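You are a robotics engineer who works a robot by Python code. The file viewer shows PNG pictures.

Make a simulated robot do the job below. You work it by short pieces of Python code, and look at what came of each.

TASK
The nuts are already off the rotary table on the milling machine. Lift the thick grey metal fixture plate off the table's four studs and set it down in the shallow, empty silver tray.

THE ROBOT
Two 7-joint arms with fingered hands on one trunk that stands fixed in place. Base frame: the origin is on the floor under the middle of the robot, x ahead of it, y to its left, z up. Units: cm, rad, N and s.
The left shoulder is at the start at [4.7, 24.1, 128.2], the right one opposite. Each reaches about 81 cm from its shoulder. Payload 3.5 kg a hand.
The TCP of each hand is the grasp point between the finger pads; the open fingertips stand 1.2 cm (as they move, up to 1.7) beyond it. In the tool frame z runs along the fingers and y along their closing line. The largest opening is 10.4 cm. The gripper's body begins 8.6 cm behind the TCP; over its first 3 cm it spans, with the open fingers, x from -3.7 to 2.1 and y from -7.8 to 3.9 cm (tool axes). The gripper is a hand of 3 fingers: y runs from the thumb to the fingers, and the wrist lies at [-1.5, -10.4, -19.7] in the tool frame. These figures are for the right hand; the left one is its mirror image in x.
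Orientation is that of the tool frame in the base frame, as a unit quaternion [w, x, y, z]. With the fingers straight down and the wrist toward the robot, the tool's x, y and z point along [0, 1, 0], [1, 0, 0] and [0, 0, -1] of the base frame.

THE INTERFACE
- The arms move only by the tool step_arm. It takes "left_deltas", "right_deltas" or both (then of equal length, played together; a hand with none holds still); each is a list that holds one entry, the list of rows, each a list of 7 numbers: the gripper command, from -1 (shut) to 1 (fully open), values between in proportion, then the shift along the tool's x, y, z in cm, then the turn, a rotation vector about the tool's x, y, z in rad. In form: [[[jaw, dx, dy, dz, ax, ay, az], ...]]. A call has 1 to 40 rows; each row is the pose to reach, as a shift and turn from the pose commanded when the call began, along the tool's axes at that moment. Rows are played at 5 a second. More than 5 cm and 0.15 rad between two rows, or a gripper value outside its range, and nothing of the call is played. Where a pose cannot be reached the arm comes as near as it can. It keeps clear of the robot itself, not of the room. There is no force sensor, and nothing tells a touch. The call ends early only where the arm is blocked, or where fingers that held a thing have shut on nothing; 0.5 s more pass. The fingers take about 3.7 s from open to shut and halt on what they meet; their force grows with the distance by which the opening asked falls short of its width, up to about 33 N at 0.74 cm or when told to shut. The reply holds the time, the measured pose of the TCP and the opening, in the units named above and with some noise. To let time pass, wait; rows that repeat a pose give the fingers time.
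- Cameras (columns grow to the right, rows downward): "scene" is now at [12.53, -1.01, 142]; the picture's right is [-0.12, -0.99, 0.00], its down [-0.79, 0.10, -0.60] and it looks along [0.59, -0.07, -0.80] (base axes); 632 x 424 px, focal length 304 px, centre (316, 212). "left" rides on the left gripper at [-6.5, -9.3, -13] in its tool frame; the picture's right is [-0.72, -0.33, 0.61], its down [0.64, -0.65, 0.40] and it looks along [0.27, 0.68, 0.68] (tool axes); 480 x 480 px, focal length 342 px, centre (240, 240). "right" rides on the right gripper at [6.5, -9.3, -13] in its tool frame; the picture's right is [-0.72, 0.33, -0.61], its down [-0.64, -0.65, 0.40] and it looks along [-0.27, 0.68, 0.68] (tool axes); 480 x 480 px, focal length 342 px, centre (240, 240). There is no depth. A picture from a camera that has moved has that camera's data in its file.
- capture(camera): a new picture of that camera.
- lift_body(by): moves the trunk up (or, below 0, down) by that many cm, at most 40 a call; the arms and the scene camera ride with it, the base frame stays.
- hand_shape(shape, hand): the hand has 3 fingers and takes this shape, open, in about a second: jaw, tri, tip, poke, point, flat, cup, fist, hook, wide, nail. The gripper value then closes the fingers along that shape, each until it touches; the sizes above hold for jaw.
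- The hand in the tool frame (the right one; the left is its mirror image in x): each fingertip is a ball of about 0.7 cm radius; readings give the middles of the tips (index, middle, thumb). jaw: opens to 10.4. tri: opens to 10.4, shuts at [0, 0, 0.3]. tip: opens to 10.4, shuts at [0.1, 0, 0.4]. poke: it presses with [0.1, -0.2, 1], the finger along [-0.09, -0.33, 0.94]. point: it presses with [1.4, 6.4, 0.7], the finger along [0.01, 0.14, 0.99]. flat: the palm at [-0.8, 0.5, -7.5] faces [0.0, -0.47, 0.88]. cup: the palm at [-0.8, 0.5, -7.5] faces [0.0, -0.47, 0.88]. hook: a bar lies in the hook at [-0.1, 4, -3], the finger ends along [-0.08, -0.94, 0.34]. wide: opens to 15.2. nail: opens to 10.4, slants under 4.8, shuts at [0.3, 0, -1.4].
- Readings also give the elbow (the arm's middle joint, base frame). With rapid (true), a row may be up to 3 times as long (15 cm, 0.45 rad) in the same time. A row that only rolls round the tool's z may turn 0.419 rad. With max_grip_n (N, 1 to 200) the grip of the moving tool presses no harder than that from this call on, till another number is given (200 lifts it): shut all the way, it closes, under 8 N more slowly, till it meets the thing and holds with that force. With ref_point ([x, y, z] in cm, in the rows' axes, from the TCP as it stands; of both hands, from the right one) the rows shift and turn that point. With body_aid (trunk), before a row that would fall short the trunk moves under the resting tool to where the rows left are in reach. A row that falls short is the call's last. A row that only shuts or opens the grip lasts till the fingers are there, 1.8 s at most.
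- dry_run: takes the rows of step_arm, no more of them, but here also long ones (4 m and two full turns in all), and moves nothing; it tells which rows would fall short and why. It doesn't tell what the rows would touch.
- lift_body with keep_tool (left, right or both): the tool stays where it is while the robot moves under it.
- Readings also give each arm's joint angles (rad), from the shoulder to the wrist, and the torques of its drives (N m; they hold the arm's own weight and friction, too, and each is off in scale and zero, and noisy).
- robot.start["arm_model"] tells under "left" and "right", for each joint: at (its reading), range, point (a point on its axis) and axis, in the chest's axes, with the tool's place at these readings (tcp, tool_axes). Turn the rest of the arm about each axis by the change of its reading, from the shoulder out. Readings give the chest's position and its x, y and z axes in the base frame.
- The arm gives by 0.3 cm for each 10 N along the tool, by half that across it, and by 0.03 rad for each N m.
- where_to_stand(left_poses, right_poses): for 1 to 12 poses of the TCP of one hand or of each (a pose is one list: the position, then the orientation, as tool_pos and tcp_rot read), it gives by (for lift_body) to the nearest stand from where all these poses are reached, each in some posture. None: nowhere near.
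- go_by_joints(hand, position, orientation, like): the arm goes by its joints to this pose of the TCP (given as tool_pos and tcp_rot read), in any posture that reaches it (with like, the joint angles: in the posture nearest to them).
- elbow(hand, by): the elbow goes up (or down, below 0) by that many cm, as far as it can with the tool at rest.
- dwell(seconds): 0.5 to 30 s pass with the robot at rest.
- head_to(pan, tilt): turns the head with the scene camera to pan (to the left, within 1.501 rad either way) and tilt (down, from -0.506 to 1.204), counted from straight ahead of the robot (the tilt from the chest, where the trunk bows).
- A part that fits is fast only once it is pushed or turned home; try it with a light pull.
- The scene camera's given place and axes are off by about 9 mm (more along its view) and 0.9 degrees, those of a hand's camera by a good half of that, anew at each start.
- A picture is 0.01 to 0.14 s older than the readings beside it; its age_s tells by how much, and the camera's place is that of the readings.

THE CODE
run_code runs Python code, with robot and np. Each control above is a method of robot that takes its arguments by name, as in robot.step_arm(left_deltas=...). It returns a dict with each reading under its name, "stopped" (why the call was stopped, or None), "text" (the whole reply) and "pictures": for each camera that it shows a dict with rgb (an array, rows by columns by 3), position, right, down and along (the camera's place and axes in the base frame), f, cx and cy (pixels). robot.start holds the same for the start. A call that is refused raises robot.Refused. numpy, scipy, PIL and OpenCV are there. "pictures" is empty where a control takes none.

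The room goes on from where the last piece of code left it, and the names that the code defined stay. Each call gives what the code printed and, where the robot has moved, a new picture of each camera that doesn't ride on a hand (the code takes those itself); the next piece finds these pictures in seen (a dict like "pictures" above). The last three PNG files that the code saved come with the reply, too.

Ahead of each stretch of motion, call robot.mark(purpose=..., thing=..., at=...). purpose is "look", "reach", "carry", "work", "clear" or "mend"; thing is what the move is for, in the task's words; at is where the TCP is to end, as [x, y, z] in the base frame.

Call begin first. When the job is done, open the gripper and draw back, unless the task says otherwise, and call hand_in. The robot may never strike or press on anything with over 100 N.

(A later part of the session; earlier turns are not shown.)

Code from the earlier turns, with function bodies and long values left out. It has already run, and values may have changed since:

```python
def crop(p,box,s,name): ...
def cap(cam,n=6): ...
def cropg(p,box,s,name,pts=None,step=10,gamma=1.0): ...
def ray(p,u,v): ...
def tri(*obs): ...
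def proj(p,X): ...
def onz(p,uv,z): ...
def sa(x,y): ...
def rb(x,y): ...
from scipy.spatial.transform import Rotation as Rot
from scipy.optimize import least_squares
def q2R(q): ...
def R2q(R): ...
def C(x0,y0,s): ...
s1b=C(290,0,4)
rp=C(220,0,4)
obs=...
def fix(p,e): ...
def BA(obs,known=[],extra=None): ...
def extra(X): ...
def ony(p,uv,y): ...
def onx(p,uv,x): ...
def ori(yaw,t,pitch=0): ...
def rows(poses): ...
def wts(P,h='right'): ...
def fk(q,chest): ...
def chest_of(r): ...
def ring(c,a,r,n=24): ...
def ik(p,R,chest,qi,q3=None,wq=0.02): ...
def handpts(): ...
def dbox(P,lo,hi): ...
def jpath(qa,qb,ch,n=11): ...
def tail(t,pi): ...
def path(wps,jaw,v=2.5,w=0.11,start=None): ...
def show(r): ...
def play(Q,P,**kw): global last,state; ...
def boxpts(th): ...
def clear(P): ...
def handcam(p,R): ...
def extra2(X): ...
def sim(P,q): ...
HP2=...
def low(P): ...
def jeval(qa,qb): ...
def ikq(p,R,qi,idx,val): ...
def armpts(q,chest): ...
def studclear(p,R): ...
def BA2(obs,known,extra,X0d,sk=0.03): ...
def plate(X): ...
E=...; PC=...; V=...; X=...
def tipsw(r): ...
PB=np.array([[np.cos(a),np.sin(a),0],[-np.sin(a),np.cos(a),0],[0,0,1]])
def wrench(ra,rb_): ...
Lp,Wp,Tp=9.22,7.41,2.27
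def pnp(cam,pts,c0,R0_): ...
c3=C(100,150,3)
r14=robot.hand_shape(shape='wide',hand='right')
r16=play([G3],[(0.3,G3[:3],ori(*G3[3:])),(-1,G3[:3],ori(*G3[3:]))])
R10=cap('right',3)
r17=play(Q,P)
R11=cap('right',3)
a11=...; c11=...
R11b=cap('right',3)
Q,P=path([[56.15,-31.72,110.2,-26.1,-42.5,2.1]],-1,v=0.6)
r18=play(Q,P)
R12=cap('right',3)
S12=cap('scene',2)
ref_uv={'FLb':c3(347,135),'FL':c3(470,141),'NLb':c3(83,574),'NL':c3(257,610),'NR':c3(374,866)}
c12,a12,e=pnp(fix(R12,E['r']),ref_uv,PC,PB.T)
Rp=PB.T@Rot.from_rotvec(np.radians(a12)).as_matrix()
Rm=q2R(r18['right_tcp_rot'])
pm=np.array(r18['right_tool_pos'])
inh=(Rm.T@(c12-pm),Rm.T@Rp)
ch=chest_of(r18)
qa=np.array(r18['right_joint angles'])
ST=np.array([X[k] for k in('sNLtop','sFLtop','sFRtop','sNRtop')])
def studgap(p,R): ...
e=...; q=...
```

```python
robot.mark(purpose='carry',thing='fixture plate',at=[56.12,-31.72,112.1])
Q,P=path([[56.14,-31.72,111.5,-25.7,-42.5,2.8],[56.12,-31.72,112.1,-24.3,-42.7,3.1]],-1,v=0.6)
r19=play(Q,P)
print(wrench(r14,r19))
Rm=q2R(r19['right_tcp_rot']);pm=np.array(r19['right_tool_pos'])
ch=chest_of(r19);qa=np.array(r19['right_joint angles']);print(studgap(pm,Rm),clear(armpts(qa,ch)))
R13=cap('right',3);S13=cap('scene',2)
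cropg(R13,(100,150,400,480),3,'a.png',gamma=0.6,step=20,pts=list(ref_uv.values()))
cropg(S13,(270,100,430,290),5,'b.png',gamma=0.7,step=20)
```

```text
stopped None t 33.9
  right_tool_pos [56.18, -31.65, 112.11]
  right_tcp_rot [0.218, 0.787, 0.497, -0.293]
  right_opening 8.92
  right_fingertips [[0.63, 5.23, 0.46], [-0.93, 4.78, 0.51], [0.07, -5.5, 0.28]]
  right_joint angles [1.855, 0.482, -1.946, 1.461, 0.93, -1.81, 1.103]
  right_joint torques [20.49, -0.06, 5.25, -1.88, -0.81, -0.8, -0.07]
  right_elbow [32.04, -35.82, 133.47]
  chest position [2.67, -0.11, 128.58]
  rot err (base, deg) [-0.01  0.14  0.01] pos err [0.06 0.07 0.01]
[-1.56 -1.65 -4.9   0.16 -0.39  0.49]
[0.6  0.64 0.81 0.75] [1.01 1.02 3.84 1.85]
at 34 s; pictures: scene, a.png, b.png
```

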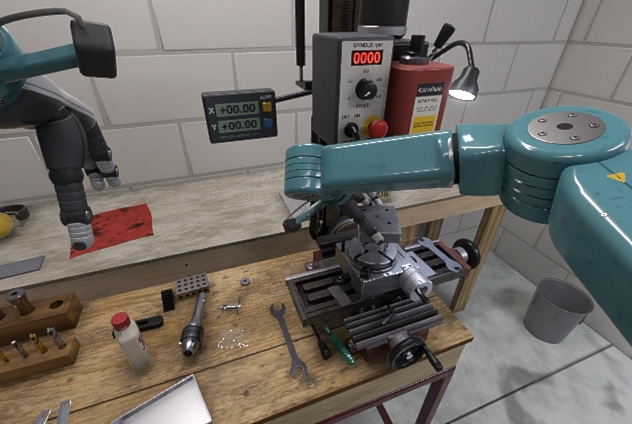

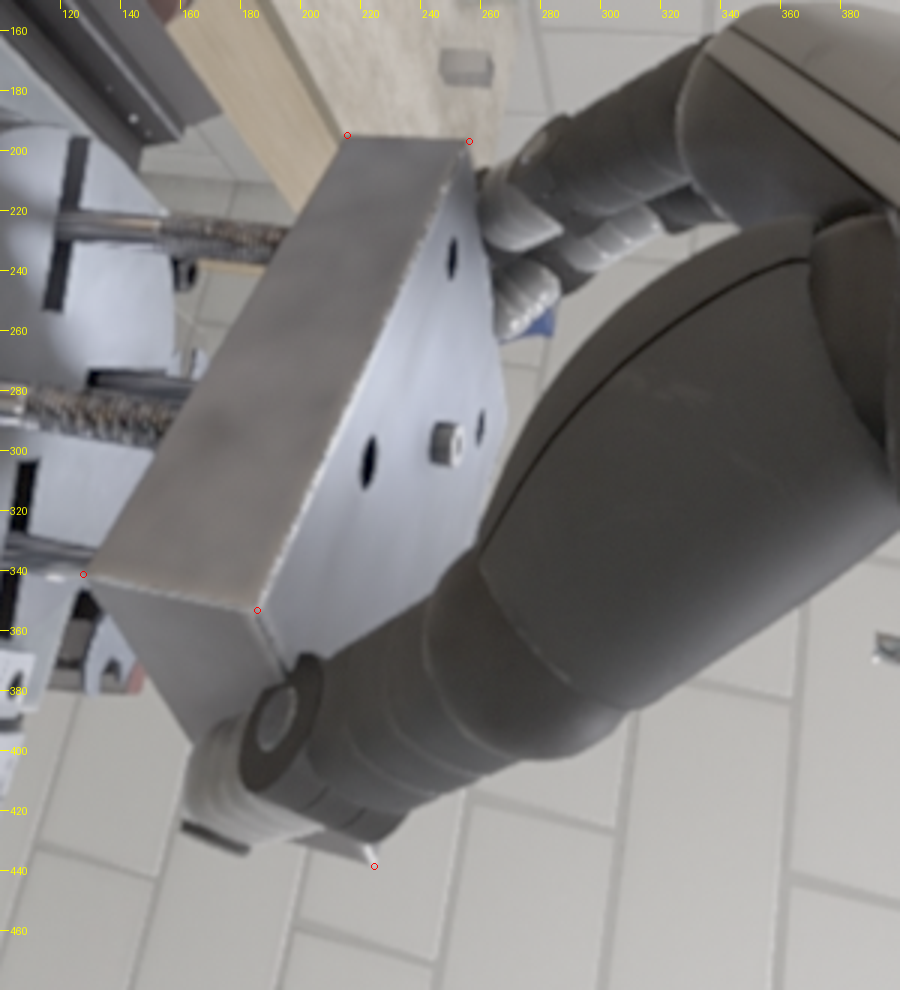

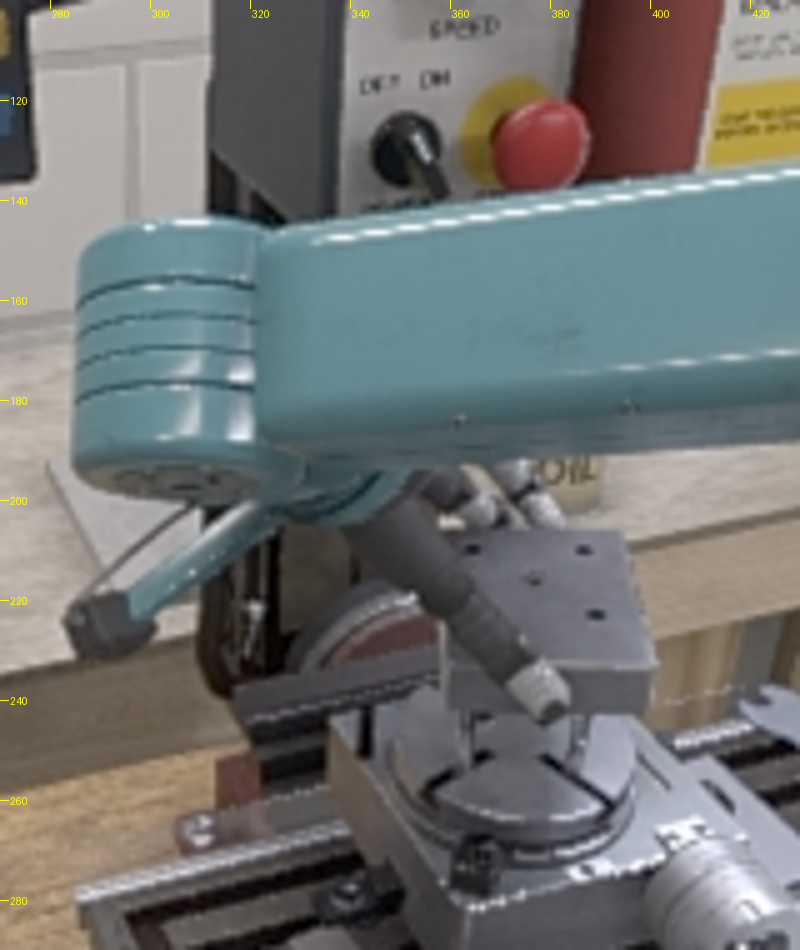

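```python
zt=X['tFR'][2]
T=np.array([onz(V['S0'],uv,zt) for uv in [(254.7,224.2),(190.3,245.3),(198.2,286.8),(268.5,261.8)]]);TC=T.mean(0)
dl=T[1]-T[0]+T[2]-T[3];TY=np.degrees(np.arctan2(dl[1],dl[0]));print(TC,TY)
def pose_for(c,yaw):
    a=np.radians(yaw);Rw=Rot.from_rotvec([0,0,a]).as_matrix();R=Rw@inh[1].T;p=np.array(c)-R@inh[0]
    s=least_squares(lambda x:Rot.from_matrix(ori(*x)@R.T).as_rotvec(),[yaw,-41,2])
    return list(p)+list(s.x)
H=pose_for([TC[0],TC[1],94.0],TY);print(np.array(H))
Q,P=path([[55.0,-29,112.4,-14,-42,3],[53.5,-21.5,112.4,8,-41.5,2.7],[52,-7,106,50,-41,2.5],[47.5,8.5,97.5,92,-40.8,2.4],H],-1,v=2.2,w=0.08)
qs=sim(P,qa)
for x,q in list(zip(Q,qs))[::2]:
    A_=armpts(q,ch);print(x,q,clear(A_),'stud %.2f'%studgap(x[:3],ori(*x[3:])).min(),'left %.1f'%min(dbox(A_,[39,6,127.5],[54,12,150]),dbox(A_,[33,-2,138],[41,12,150])))
d=robot.dry_run(right_deltas=[rows(P+[(-1,np.array(H[:3])-[0,0,6],ori(*H[3:]))])])['text'];print(len(P),d)
```

```text
[45.68 12.64 87.35] 105.74676379226798
[ 45.27  13.02  93.68 106.52 -40.69   2.38]
[ 55.94 -31.36 112.16 -22.81 -42.58   3.09] [ 1.86  0.49 -1.94  1.5   0.92 -1.81  1.11] [1.3  1.53 4.24 1.99] stud 0.67 left 16.8
[ 55.12 -29.38 112.39 -15.33 -42.06   3.01] [ 1.88  0.52 -1.94  1.64  0.9  -1.78  1.1 ] [2.51 3.35 5.91 2.99] stud 0.97 left 14.7
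[ 54.38 -26.54 112.4   -6.32 -41.77   2.89] [ 1.9   0.53 -1.93  1.76  0.87 -1.74  1.09] [4.19 4.86 7.75 5.48] stud 1.04 left 12.1
[ 53.78 -23.36 112.4    2.7  -41.59   2.76] [ 1.91  0.52 -1.93  1.86  0.84 -1.69  1.06] [5.66 6.56 9.47 8.32] stud 9.00 left 10.2
[ 53.33 -20.22 112.31  11.73 -41.44   2.67] [ 1.92  0.51 -1.92  1.93  0.81 -1.63  1.03] [ 7.59  8.26 10.33 11.19] stud 9.00 left 9.2
[ 53.01 -17.14 111.46  20.75 -41.31   2.62] [ 1.9   0.49 -1.93  1.98  0.76 -1.56  0.99] [ 9.78 10.52 11.   11.33] stud 9.00 left 9.3
[ 52.76 -14.06 109.97  29.77 -41.19   2.57] [ 1.88  0.47 -1.94  2.01  0.69 -1.46  0.96] [12.25 11.25 11.3  11.37] stud 9.00 left 10.2
[ 52.48 -10.94 108.17  38.8  -41.09   2.54] [ 1.85  0.45 -1.96  2.03  0.61 -1.36  0.92] [13.31 11.49 11.1  11.19] stud 9.00 left 11.1
[ 52.11  -7.77 106.39  47.83 -41.02   2.51] [ 1.81  0.42 -1.98  2.02  0.54 -1.25  0.88] [13.26 11.31 10.85 10.67] stud 9.00 left 11.0
[ 51.54  -4.5  104.78  56.86 -40.96   2.48] [ 1.78  0.38 -2.    2.    0.47 -1.14  0.84] [13.02 11.17 10.44 10.24] stud 9.00 left 11.1
[ 50.71  -1.08 103.08  65.89 -40.92   2.45] [ 1.74  0.34 -2.02  1.97  0.41 -1.02  0.79] [12.86 11.05 10.02  9.9 ] stud 9.00 left 11.4
[ 49.69   2.36 101.26  74.92 -40.88   2.43] [ 1.7   0.29 -2.04  1.92  0.35 -0.89  0.74] [12.22 10.39  9.65  9.75] stud 9.00 left 12.0
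[ 48.55   5.7   99.33  83.94 -40.84   2.41] [ 1.66  0.24 -2.06  1.86  0.29 -0.75  0.7 ] [11.95 10.15  9.48  9.87] stud 9.00 left 12.8
[ 47.37   8.82  97.27  92.97 -40.79   2.4 ] [ 1.62  0.18 -2.08  1.77  0.24 -0.6   0.65] [11.95 10.34  9.66 10.27] stud 9.00 left 13.8
[ 46.01  11.67  94.93 102.   -40.72   2.39] [ 1.58  0.12 -2.11  1.67  0.19 -0.44  0.6 ] [12.3  10.93 10.43 10.99] stud 9.00 left 15.1
[ 45.27  13.02  93.68 106.52 -40.69   2.38] [ 1.55  0.09 -2.12  1.61  0.17 -0.35  0.57] [12.64 11.41 11.08 11.5 ] stud 9.00 left 15.8
31 every row is in reach
right fingertips at the last pose, as now bent (base frame): [[43.7, 18.0, 87.1], [44.9, 17.9, 88.1], [46.9, 7.8, 87.3]]
at 34 s; pictures: scene
```

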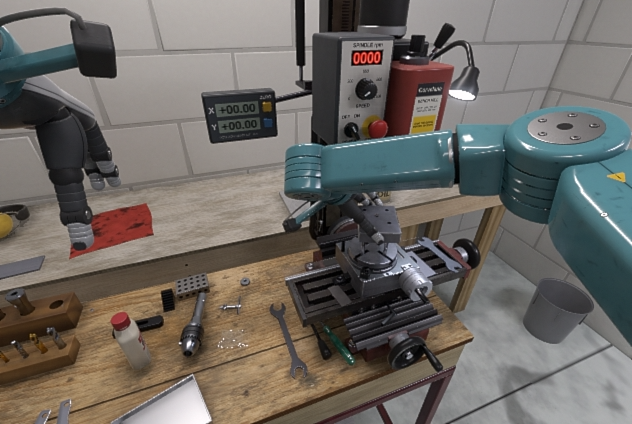

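```python
robot.mark(purpose='carry',thing='fixture plate',at=[float(v) for v in H[:3]])
r20=play(Q,P)
S14m=cap('scene',3)
robot.mark(purpose='look',thing='silver tray',at=[float(v) for v in H[:3]])
robot.head_to(pan=-0.05,tilt=0.9)
R14=cap('right',3);S14=cap('scene',4)
V['R14']=fix(R14,E['r']);V['S14']=fix(S14,E['s'])
cropg(R14,(0,0,480,480),2,'a.png',gamma=0.9,step=40,pts=list(ref_uv.values())+list(proj(V['R14'],T)))
cropg(S14,(190,190,330,320),7,'b.png',step=20,pts=proj(V['S14'],T))
cropg(S14m,(270,20,490,380),3,'c.png',step=40,gamma=0.8)
```

```text
stopped None t 40.6
  right_tool_pos [45.29, 12.86, 93.64]
  right_tcp_rot [0.34, -0.126, 0.929, 0.071]
  right_opening 8.92
  right_fingertips [[0.6, 5.3, 0.52], [-1.03, 4.96, 0.52], [0.15, -5.52, 0.19]]
  right_joint angles [1.541, 0.103, -2.114, 1.611, 0.173, -0.351, 0.56]
  right_joint torques [17.36, 0.13, 6.66, 0.19, -0.34, 0.1, 0.0]
  right_elbow [34.34, -24.63, 123.97]
  chest position [2.68, -0.0, 128.67]
  rot err (base, deg) [ 0.23  0.17 -0.08] pos err [ 0.02 -0.16 -0.04]
at 42 s; pictures: scene, a.png, b.png, c.png
```

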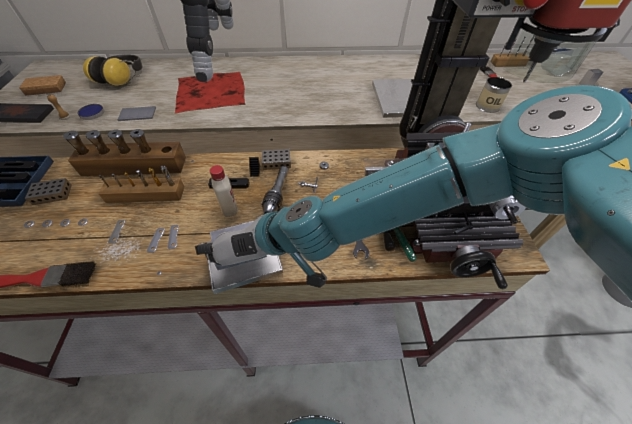

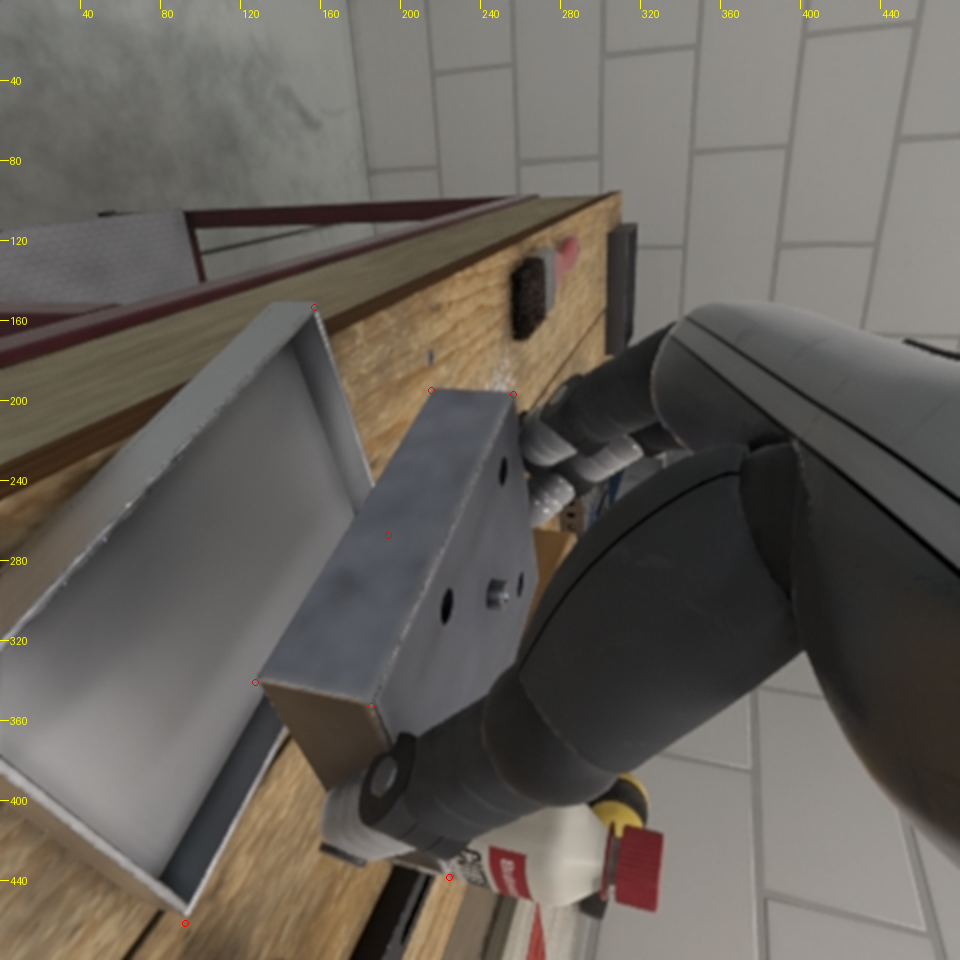

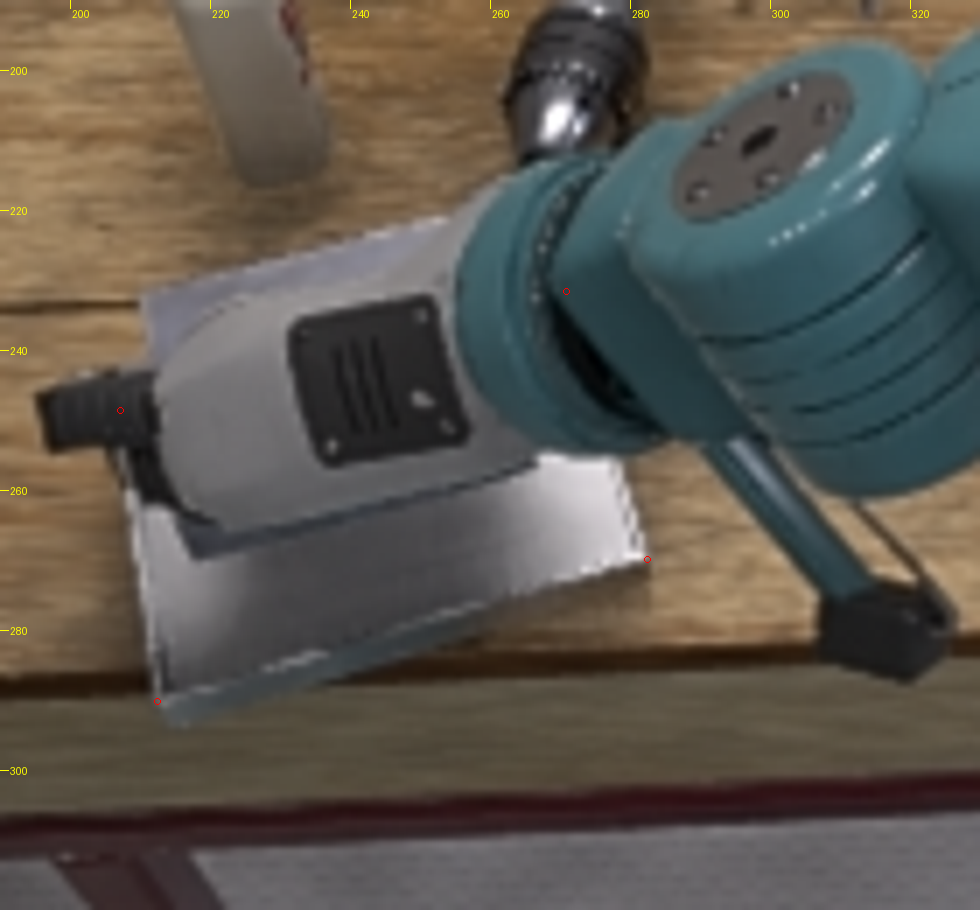

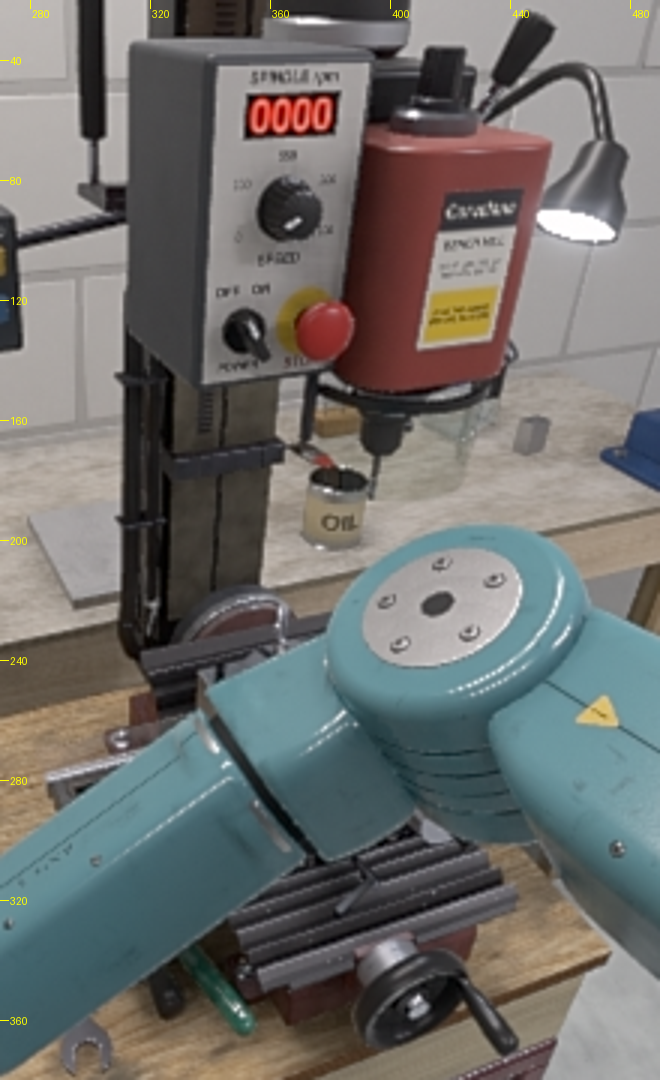

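```python
cropg(R14,(110,135,270,275),6,'a.png',gamma=0.8,step=20)
cropg(R14,(0,300,240,480),5,'b.png',gamma=0.8,step=20)
```

```text
at 42 s; pictures: a.png, b.png
```

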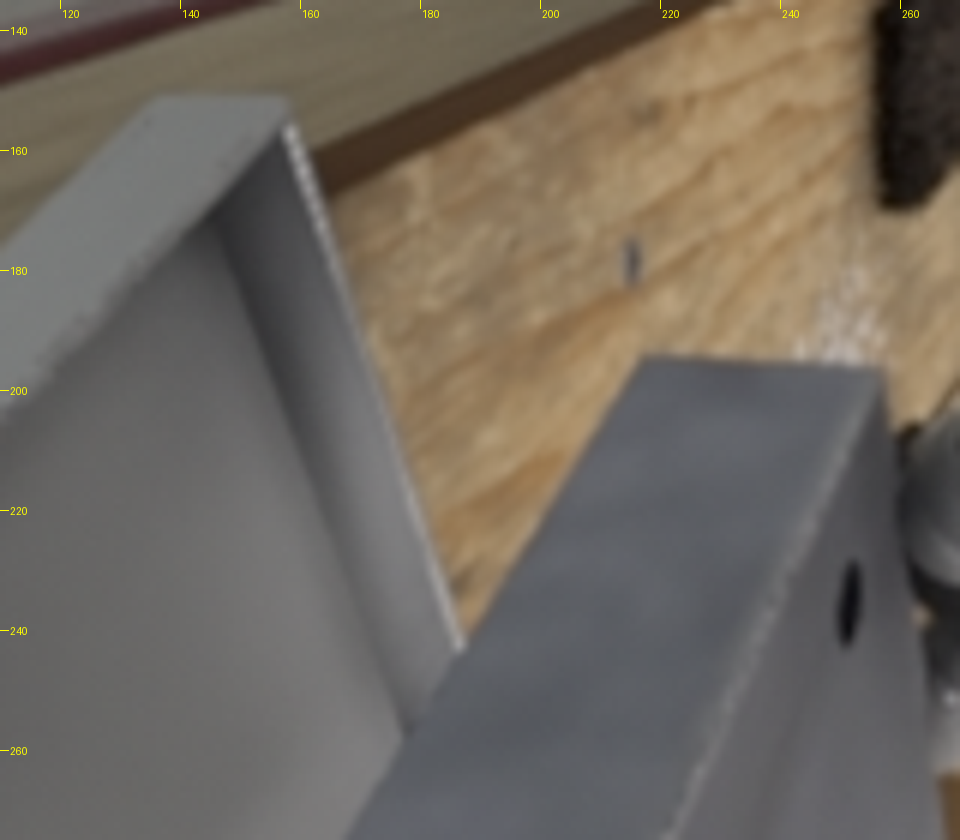

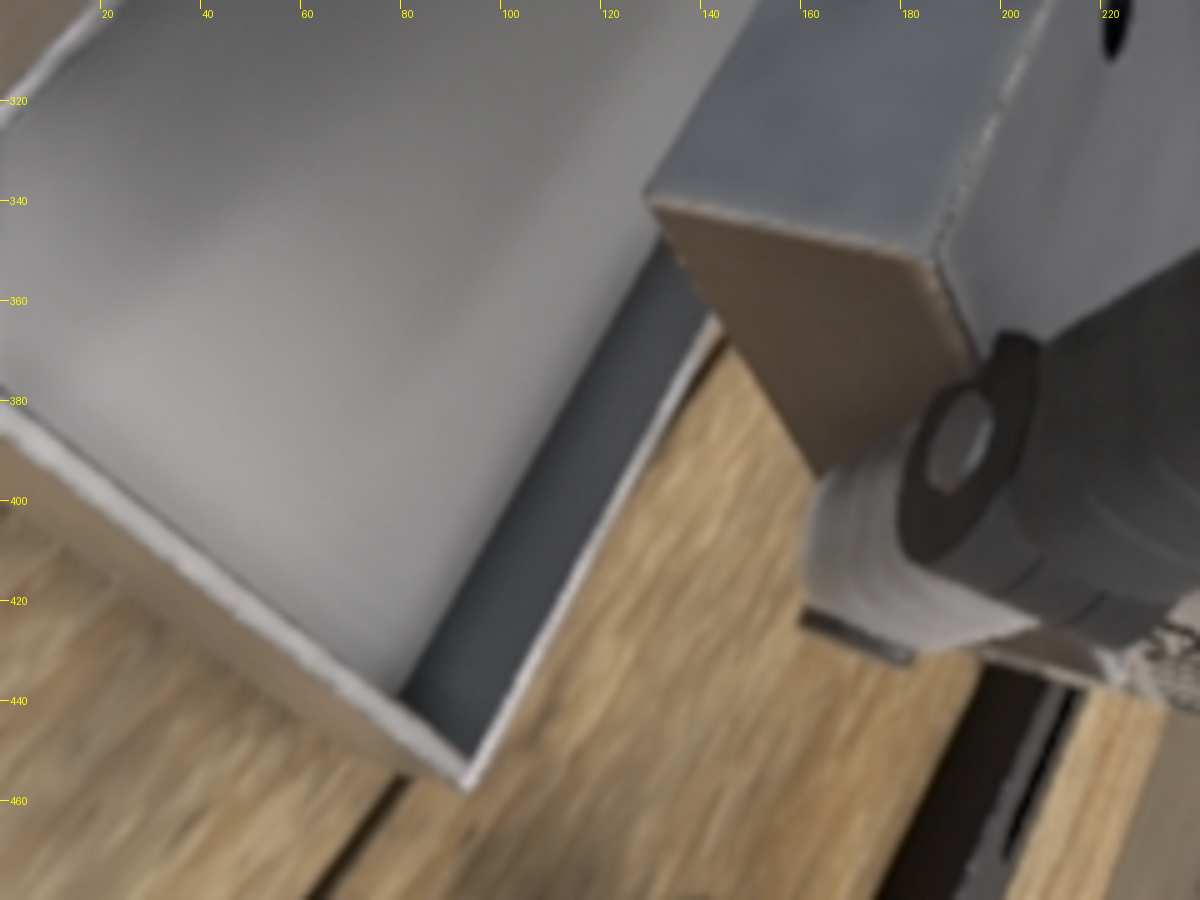

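```python
ta=C(110,135,6);tb=C(0,300,5)
def traypts(x,dz=0,ins=0):
    cx,cy,z,yaw,L_,W_=x[:6];a=np.radians(yaw);l=np.array([np.cos(a),np.sin(a),0]);s=np.array([-np.sin(a),np.cos(a),0]);c=np.array([cx,cy,z-dz])
    return np.array([c+i*(L_/2-ins)*l+j*(W_/2-ins)*s for i,j in((-1,-1),(1,-1),(1,1),(-1,1))])
def dl_(cam,A,B,uv):
    a,b=proj(cam,A),proj(cam,B);d=(b-a)/np.linalg.norm(b-a);w=np.array(uv)-a;return d[0]*w[1]-d[1]*w[0]
def f(x):
    Tt=traypts(x);F=traypts(x,x[6],0.1);c=V['R14'];o=x[7:10]
    r=list((proj(V['S0'],Tt+o)-[(254.7,224.2),(190.3,245.3),(198.2,286.8),(268.5,261.8)]).ravel()/0.5)
    r+=list((proj(V['L0'],Tt[:2]+o)-[obs['tFR']['L0'],obs['tFL']['L0']]).ravel()/0.5)+list(o/0.3)
    r+=list(proj(c,Tt[2])-ta(286,112))+list(proj(c,Tt[0])-tb(469,779))
    r+=[dl_(c,Tt[1],Tt[2],ta(460,645)),dl_(c,Tt[0],Tt[3],tb(5,412)),dl_(c,Tt[2],Tt[3],tb(5,110)),dl_(c,Tt[0],Tt[1],tb(712,328)),
        dl_(c,F[0],F[1],tb(402,692)),dl_(c,F[0],F[1],tb(660,238)),dl_(c,F[1],F[2],ta(212,222)),dl_(c,F[1],F[2],ta(405,735))]
    return np.array(r)
s=least_squares(f,[*TC,TY,13.8,9.9,1.3,0,0,0]);TX=s.x;print(TX,np.abs(s.fun).max())
ref_uv={'FLb':ta(640,352),'FL':ta(880,366),'NLb':tb(644,194),'NL':tb(928,254),'NR':(225.3,438.5)}
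Rm=q2R(r20['right_tcp_rot']);pm=np.array(r20['right_tool_pos'])
RT=Rot.from_rotvec([0,0,np.radians(TX[3])]).as_matrix()
c14,a14,e=pnp(V['R14'],ref_uv,pm+Rm@inh[0],RT);print('plate',c14,a14,e,'pred',pm+Rm@inh[0])
print('plate rel tray',(c14-TX[:3])@RT,'tips rel tray',(tipsw(r20)-TX[:3])@RT,'drop',c14[2]-Tp-(TX[2]-TX[6]))
```

```text
[ 45.71  12.88  87.24 106.1   13.86   9.83   1.25   0.01  -0.21   0.01] 1.1912130442626676
plate [45.56 12.58 94.11] [-0.29 -0.33 -1.01] 0.6333761423528586 pred [45.7  12.48 93.96]
plate rel tray [-0.25  0.22  6.87] tips rel tray [[ 5.43  0.56  5.86]
 [ 5.05 -0.68  6.9 ]
 [-5.4   0.37  5.9 ]] drop 5.847447613336698
at 42 s; pictures: none, as the robot has not moved
```

```python
D1=np.array(H)+[0.15,0.2,-4.3,0.8,0.1,-0.1];D2=D1+[0,0,-1.62,0,0,0]
Qa,Pa=path([D1],-1,v=1.3)
Q=np.vstack([Qa[:-2]]+[D1+[0,0,-dz,0,0,0] for dz in(0.1,0.7,1.15,1.45,1.62)]);P=[(-1,x[:3],ori(*x[3:])) for x in Q];print(Q[:,2])
robot.mark(purpose='carry',thing='fixture plate',at=[float(v) for v in D2[:3]])
r21=play(Q,P);print(wrench(r20,r21))
print('tips rel tray',(tipsw(r21)-TX[:3])@RT)
R15=cap('right',3);V['R15']=fix(R15,E['r'])
cropg(R15,(40,120,400,480),3,'a.png',gamma=0.8,step=20,pts=list(ref_uv.values())+list(proj(V['R15'],traypts(TX))))
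```

```text
[93.32 92.6  91.53 90.45 89.28 88.68 88.23 87.93 87.76]
stopped None t 44.0
  right_tool_pos [45.33, 13.25, 88.11]
  right_tcp_rot [0.342, -0.134, 0.927, 0.071]
  right_opening 8.92
  right_fingertips [[0.47, 5.3, 0.51], [-1.12, 4.96, 0.58], [-0.12, -5.52, 0.18]]
  right_joint angles [1.365, 0.077, -2.093, 1.44, 0.068, -0.281, 0.513]
  right_joint torques [14.04, -0.95, 4.76, 0.21, -0.16, 0.33, -0.04]
  right_elbow [33.2, -24.14, 118.83]
  chest position [2.64, -0.01, 128.67]
  rot err (base, deg) [ 0.09 -0.25 -0.02] pos err [-0.09  0.03  0.35]
[-1.   -4.92  8.81  0.11  0.13 -0.04]
tips rel tray [[ 5.78  0.4   0.39]
 [ 5.43 -0.86  1.36]
 [-5.05 -0.06  0.59]]
at 44 s; pictures: scene, a.png
```

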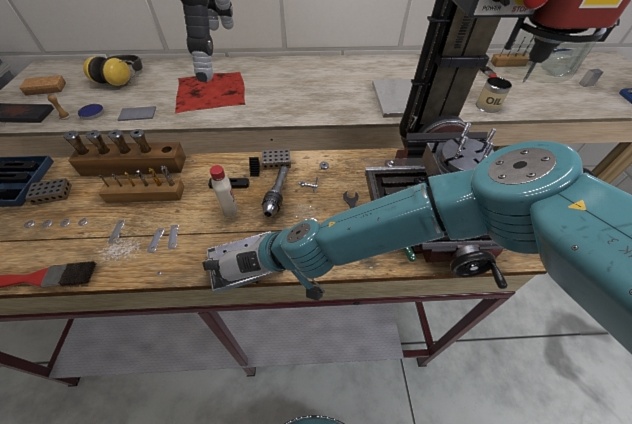

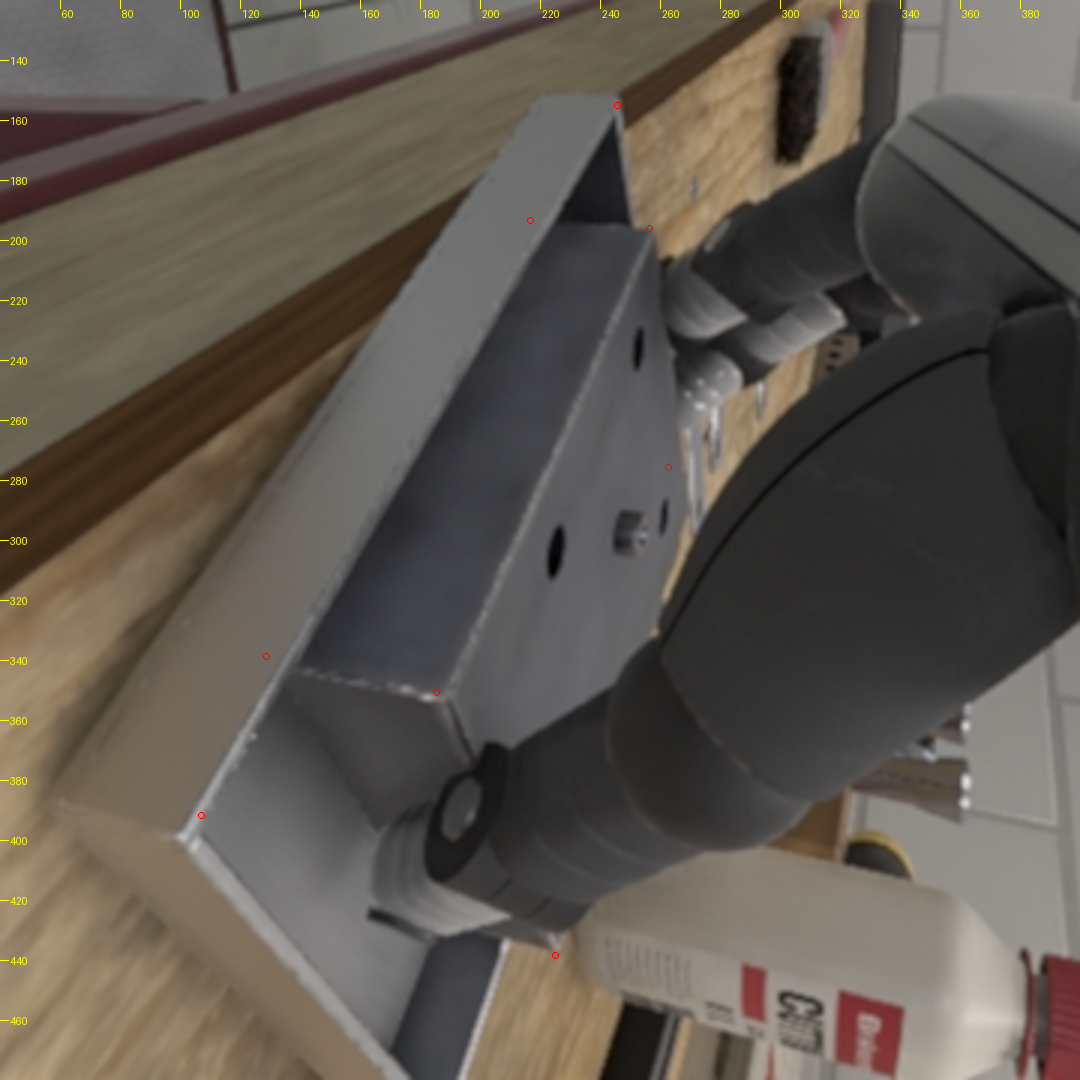

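```python
lT=RT[:,0]
O=D2.copy();O[:3]+=-0.3*lT+[0,0,0.3]
jw=2*10.4/15.2-1
END=[46,2,100,95,-38,2]
robot.mark(purpose='clear',thing='fixture plate',at=END[:3])
r22=play([O],[(jw,D2[:3],ori(*D2[3:])),(jw,O[:3],ori(*O[3:]))])
tt=(tipsw(r22)-TX[:3])@RT;print('tips rel tray',tt)
if tt[1,0]-tt[2,0]>11.1:
    Q,P=path([O+[-0.3,-0.1,3.5,0,0,0],END],jw,v=2.2)
    d=robot.dry_run(right_deltas=[rows(P)])['text'];print(d,Q[:4])
    if d.startswith('every'): r23=play(Q,P)
R16=cap('right',3);S16=cap('scene',4)
cropg(R16,(0,0,480,480),2,'a.png',gamma=0.9,step=40)
cropg(S16,(190,200,320,310),8,'b.png',step=20,pts=proj(fix(S16,E['s']),T))
```

```text
stopped None t 45.8
  right_tool_pos [45.58, 12.8, 88.19]
  right_tcp_rot [0.34, -0.135, 0.928, 0.069]
  right_opening 10.39
  right_fingertips [[0.63, 6.3, -0.11], [-1.09, 5.84, 0.45], [-0.04, -5.59, 0.18]]
  right_joint angles [1.375, 0.087, -2.098, 1.457, 0.073, -0.286, 0.511]
  right_joint torques [13.77, -1.65, 5.32, 1.16, -0.14, 0.5, 0.14]
  right_elbow [33.3, -24.37, 119.18]
  chest position [2.65, -0.03, 128.66]
  rot err (base, deg) [-0.2  -0.04  0.01] pos err [ 0.08 -0.13  0.13]
tips rel tray [[ 6.26  0.83  0.85]
 [ 5.81 -0.85  1.52]
 [-5.62 -0.12  0.63]]
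every row is in reach
right fingertips at the last pose, as now bent (base frame): [[44.9, 8.3, 99.9], [46.6, 7.8, 100.5], [46.7, -3.4, 99.6]] [[ 45.43  12.93  88.73 107.32 -40.59   2.28]
 [ 45.29  12.9   90.07 107.32 -40.59   2.28]
 [ 45.2   12.78  92.08 107.28 -40.58   2.28]
 [ 45.21  12.1   93.97 106.59 -40.43   2.27]]
stopped None t 48.6
  right_tool_pos [46.24, 1.95, 99.97]
  right_tcp_rot [0.325, -0.036, 0.945, 0.033]
  right_opening 9.78
  right_fingertips [[0.61, 5.8, 0.31], [-1.1, 5.89, 0.36], [0.0, -5.98, 0.05]]
  right_joint angles [1.773, 0.4, -2.169, 1.972, 0.258, -0.482, 0.653]
  right_joint torques [15.41, -0.15, 4.92, -0.57, -0.13, 0.2, 0.02]
  right_elbow [33.16, -33.86, 131.13]
  chest position [2.52, -0.06, 128.87]
  rot err (base, deg) [ 0.24 -0.04  0.13] pos err [ 0.24 -0.05 -0.03]
at 53 s; pictures: scene, a.png, b.png
```

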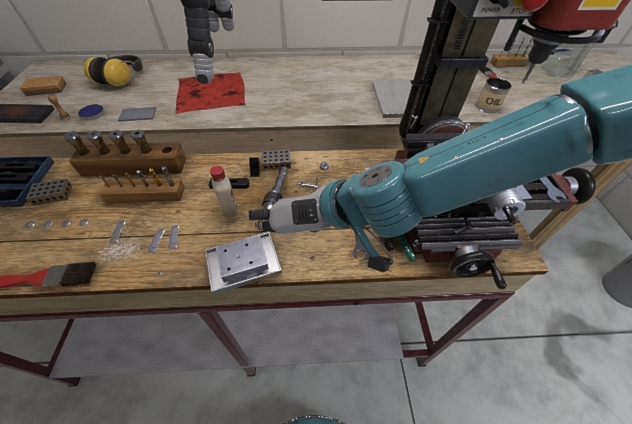

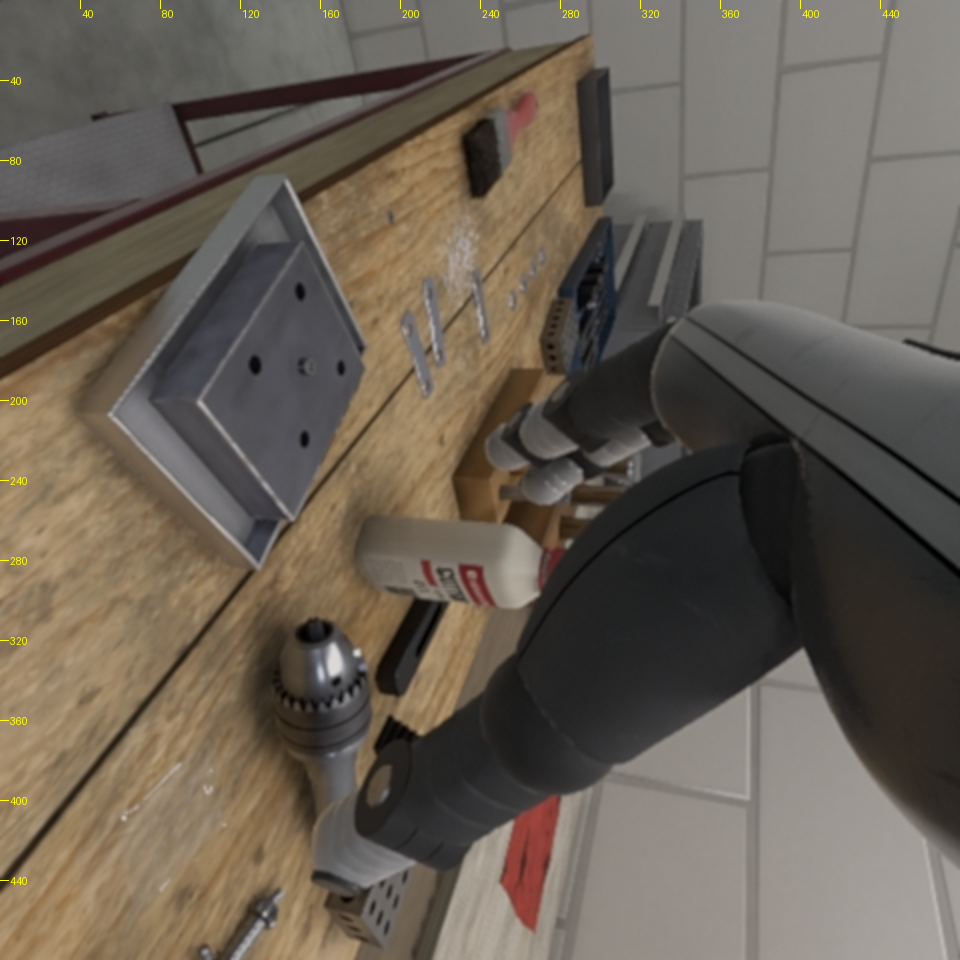

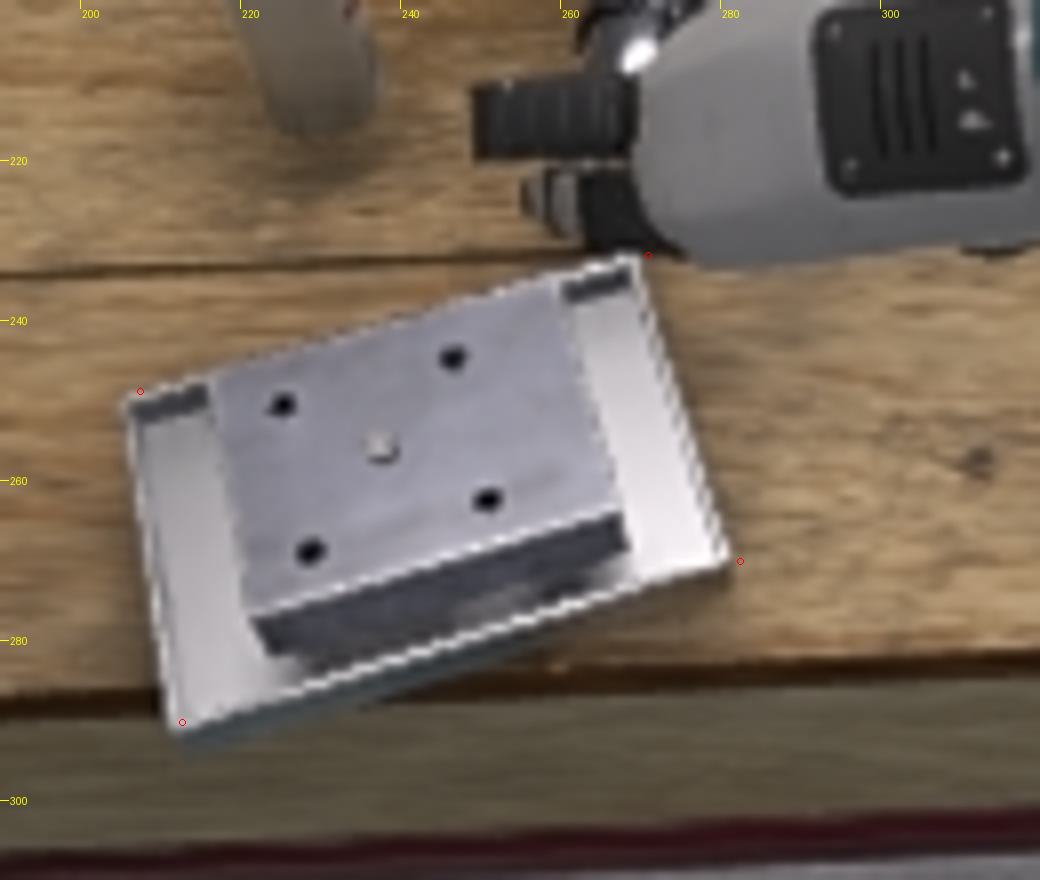

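```python
s8=C(190,200,8);cs=fix(S16,E['s']);cr=fix(R16,E['r'])
for k,a_,b_ in (('NL',s8(618,510),(199/2,402/2)),('FL',s8(250,617),(301/2,242/2)),('NR',s8(553,284),(290/2,521/2)),('FR',s8(208,377),(365/2,368/2))): print(k,*tri((cs,a_),(cr,b_)))
T2=np.array([onz(cs,s8(*uv),zt) for uv in[(636,257),(124,398),(173,730),(727,561)]]);print('tray shift',T2.mean(0)-T.mean(0))
```

```text
NL [43.78  7.63 88.39] [0.01, 0.01]
FL [41.15 16.44 88.43] [0.07, 0.07]
NR [50.99  9.77 88.13] [0.01, 0.01]
FR [48.2  18.55 88.4 ] [0.04, 0.04]
tray shift [-0.09  0.32  0.  ]
at 53 s; pictures: none, as the robot has not moved
```

Request:
hand_in()

```text
Handed in.
```

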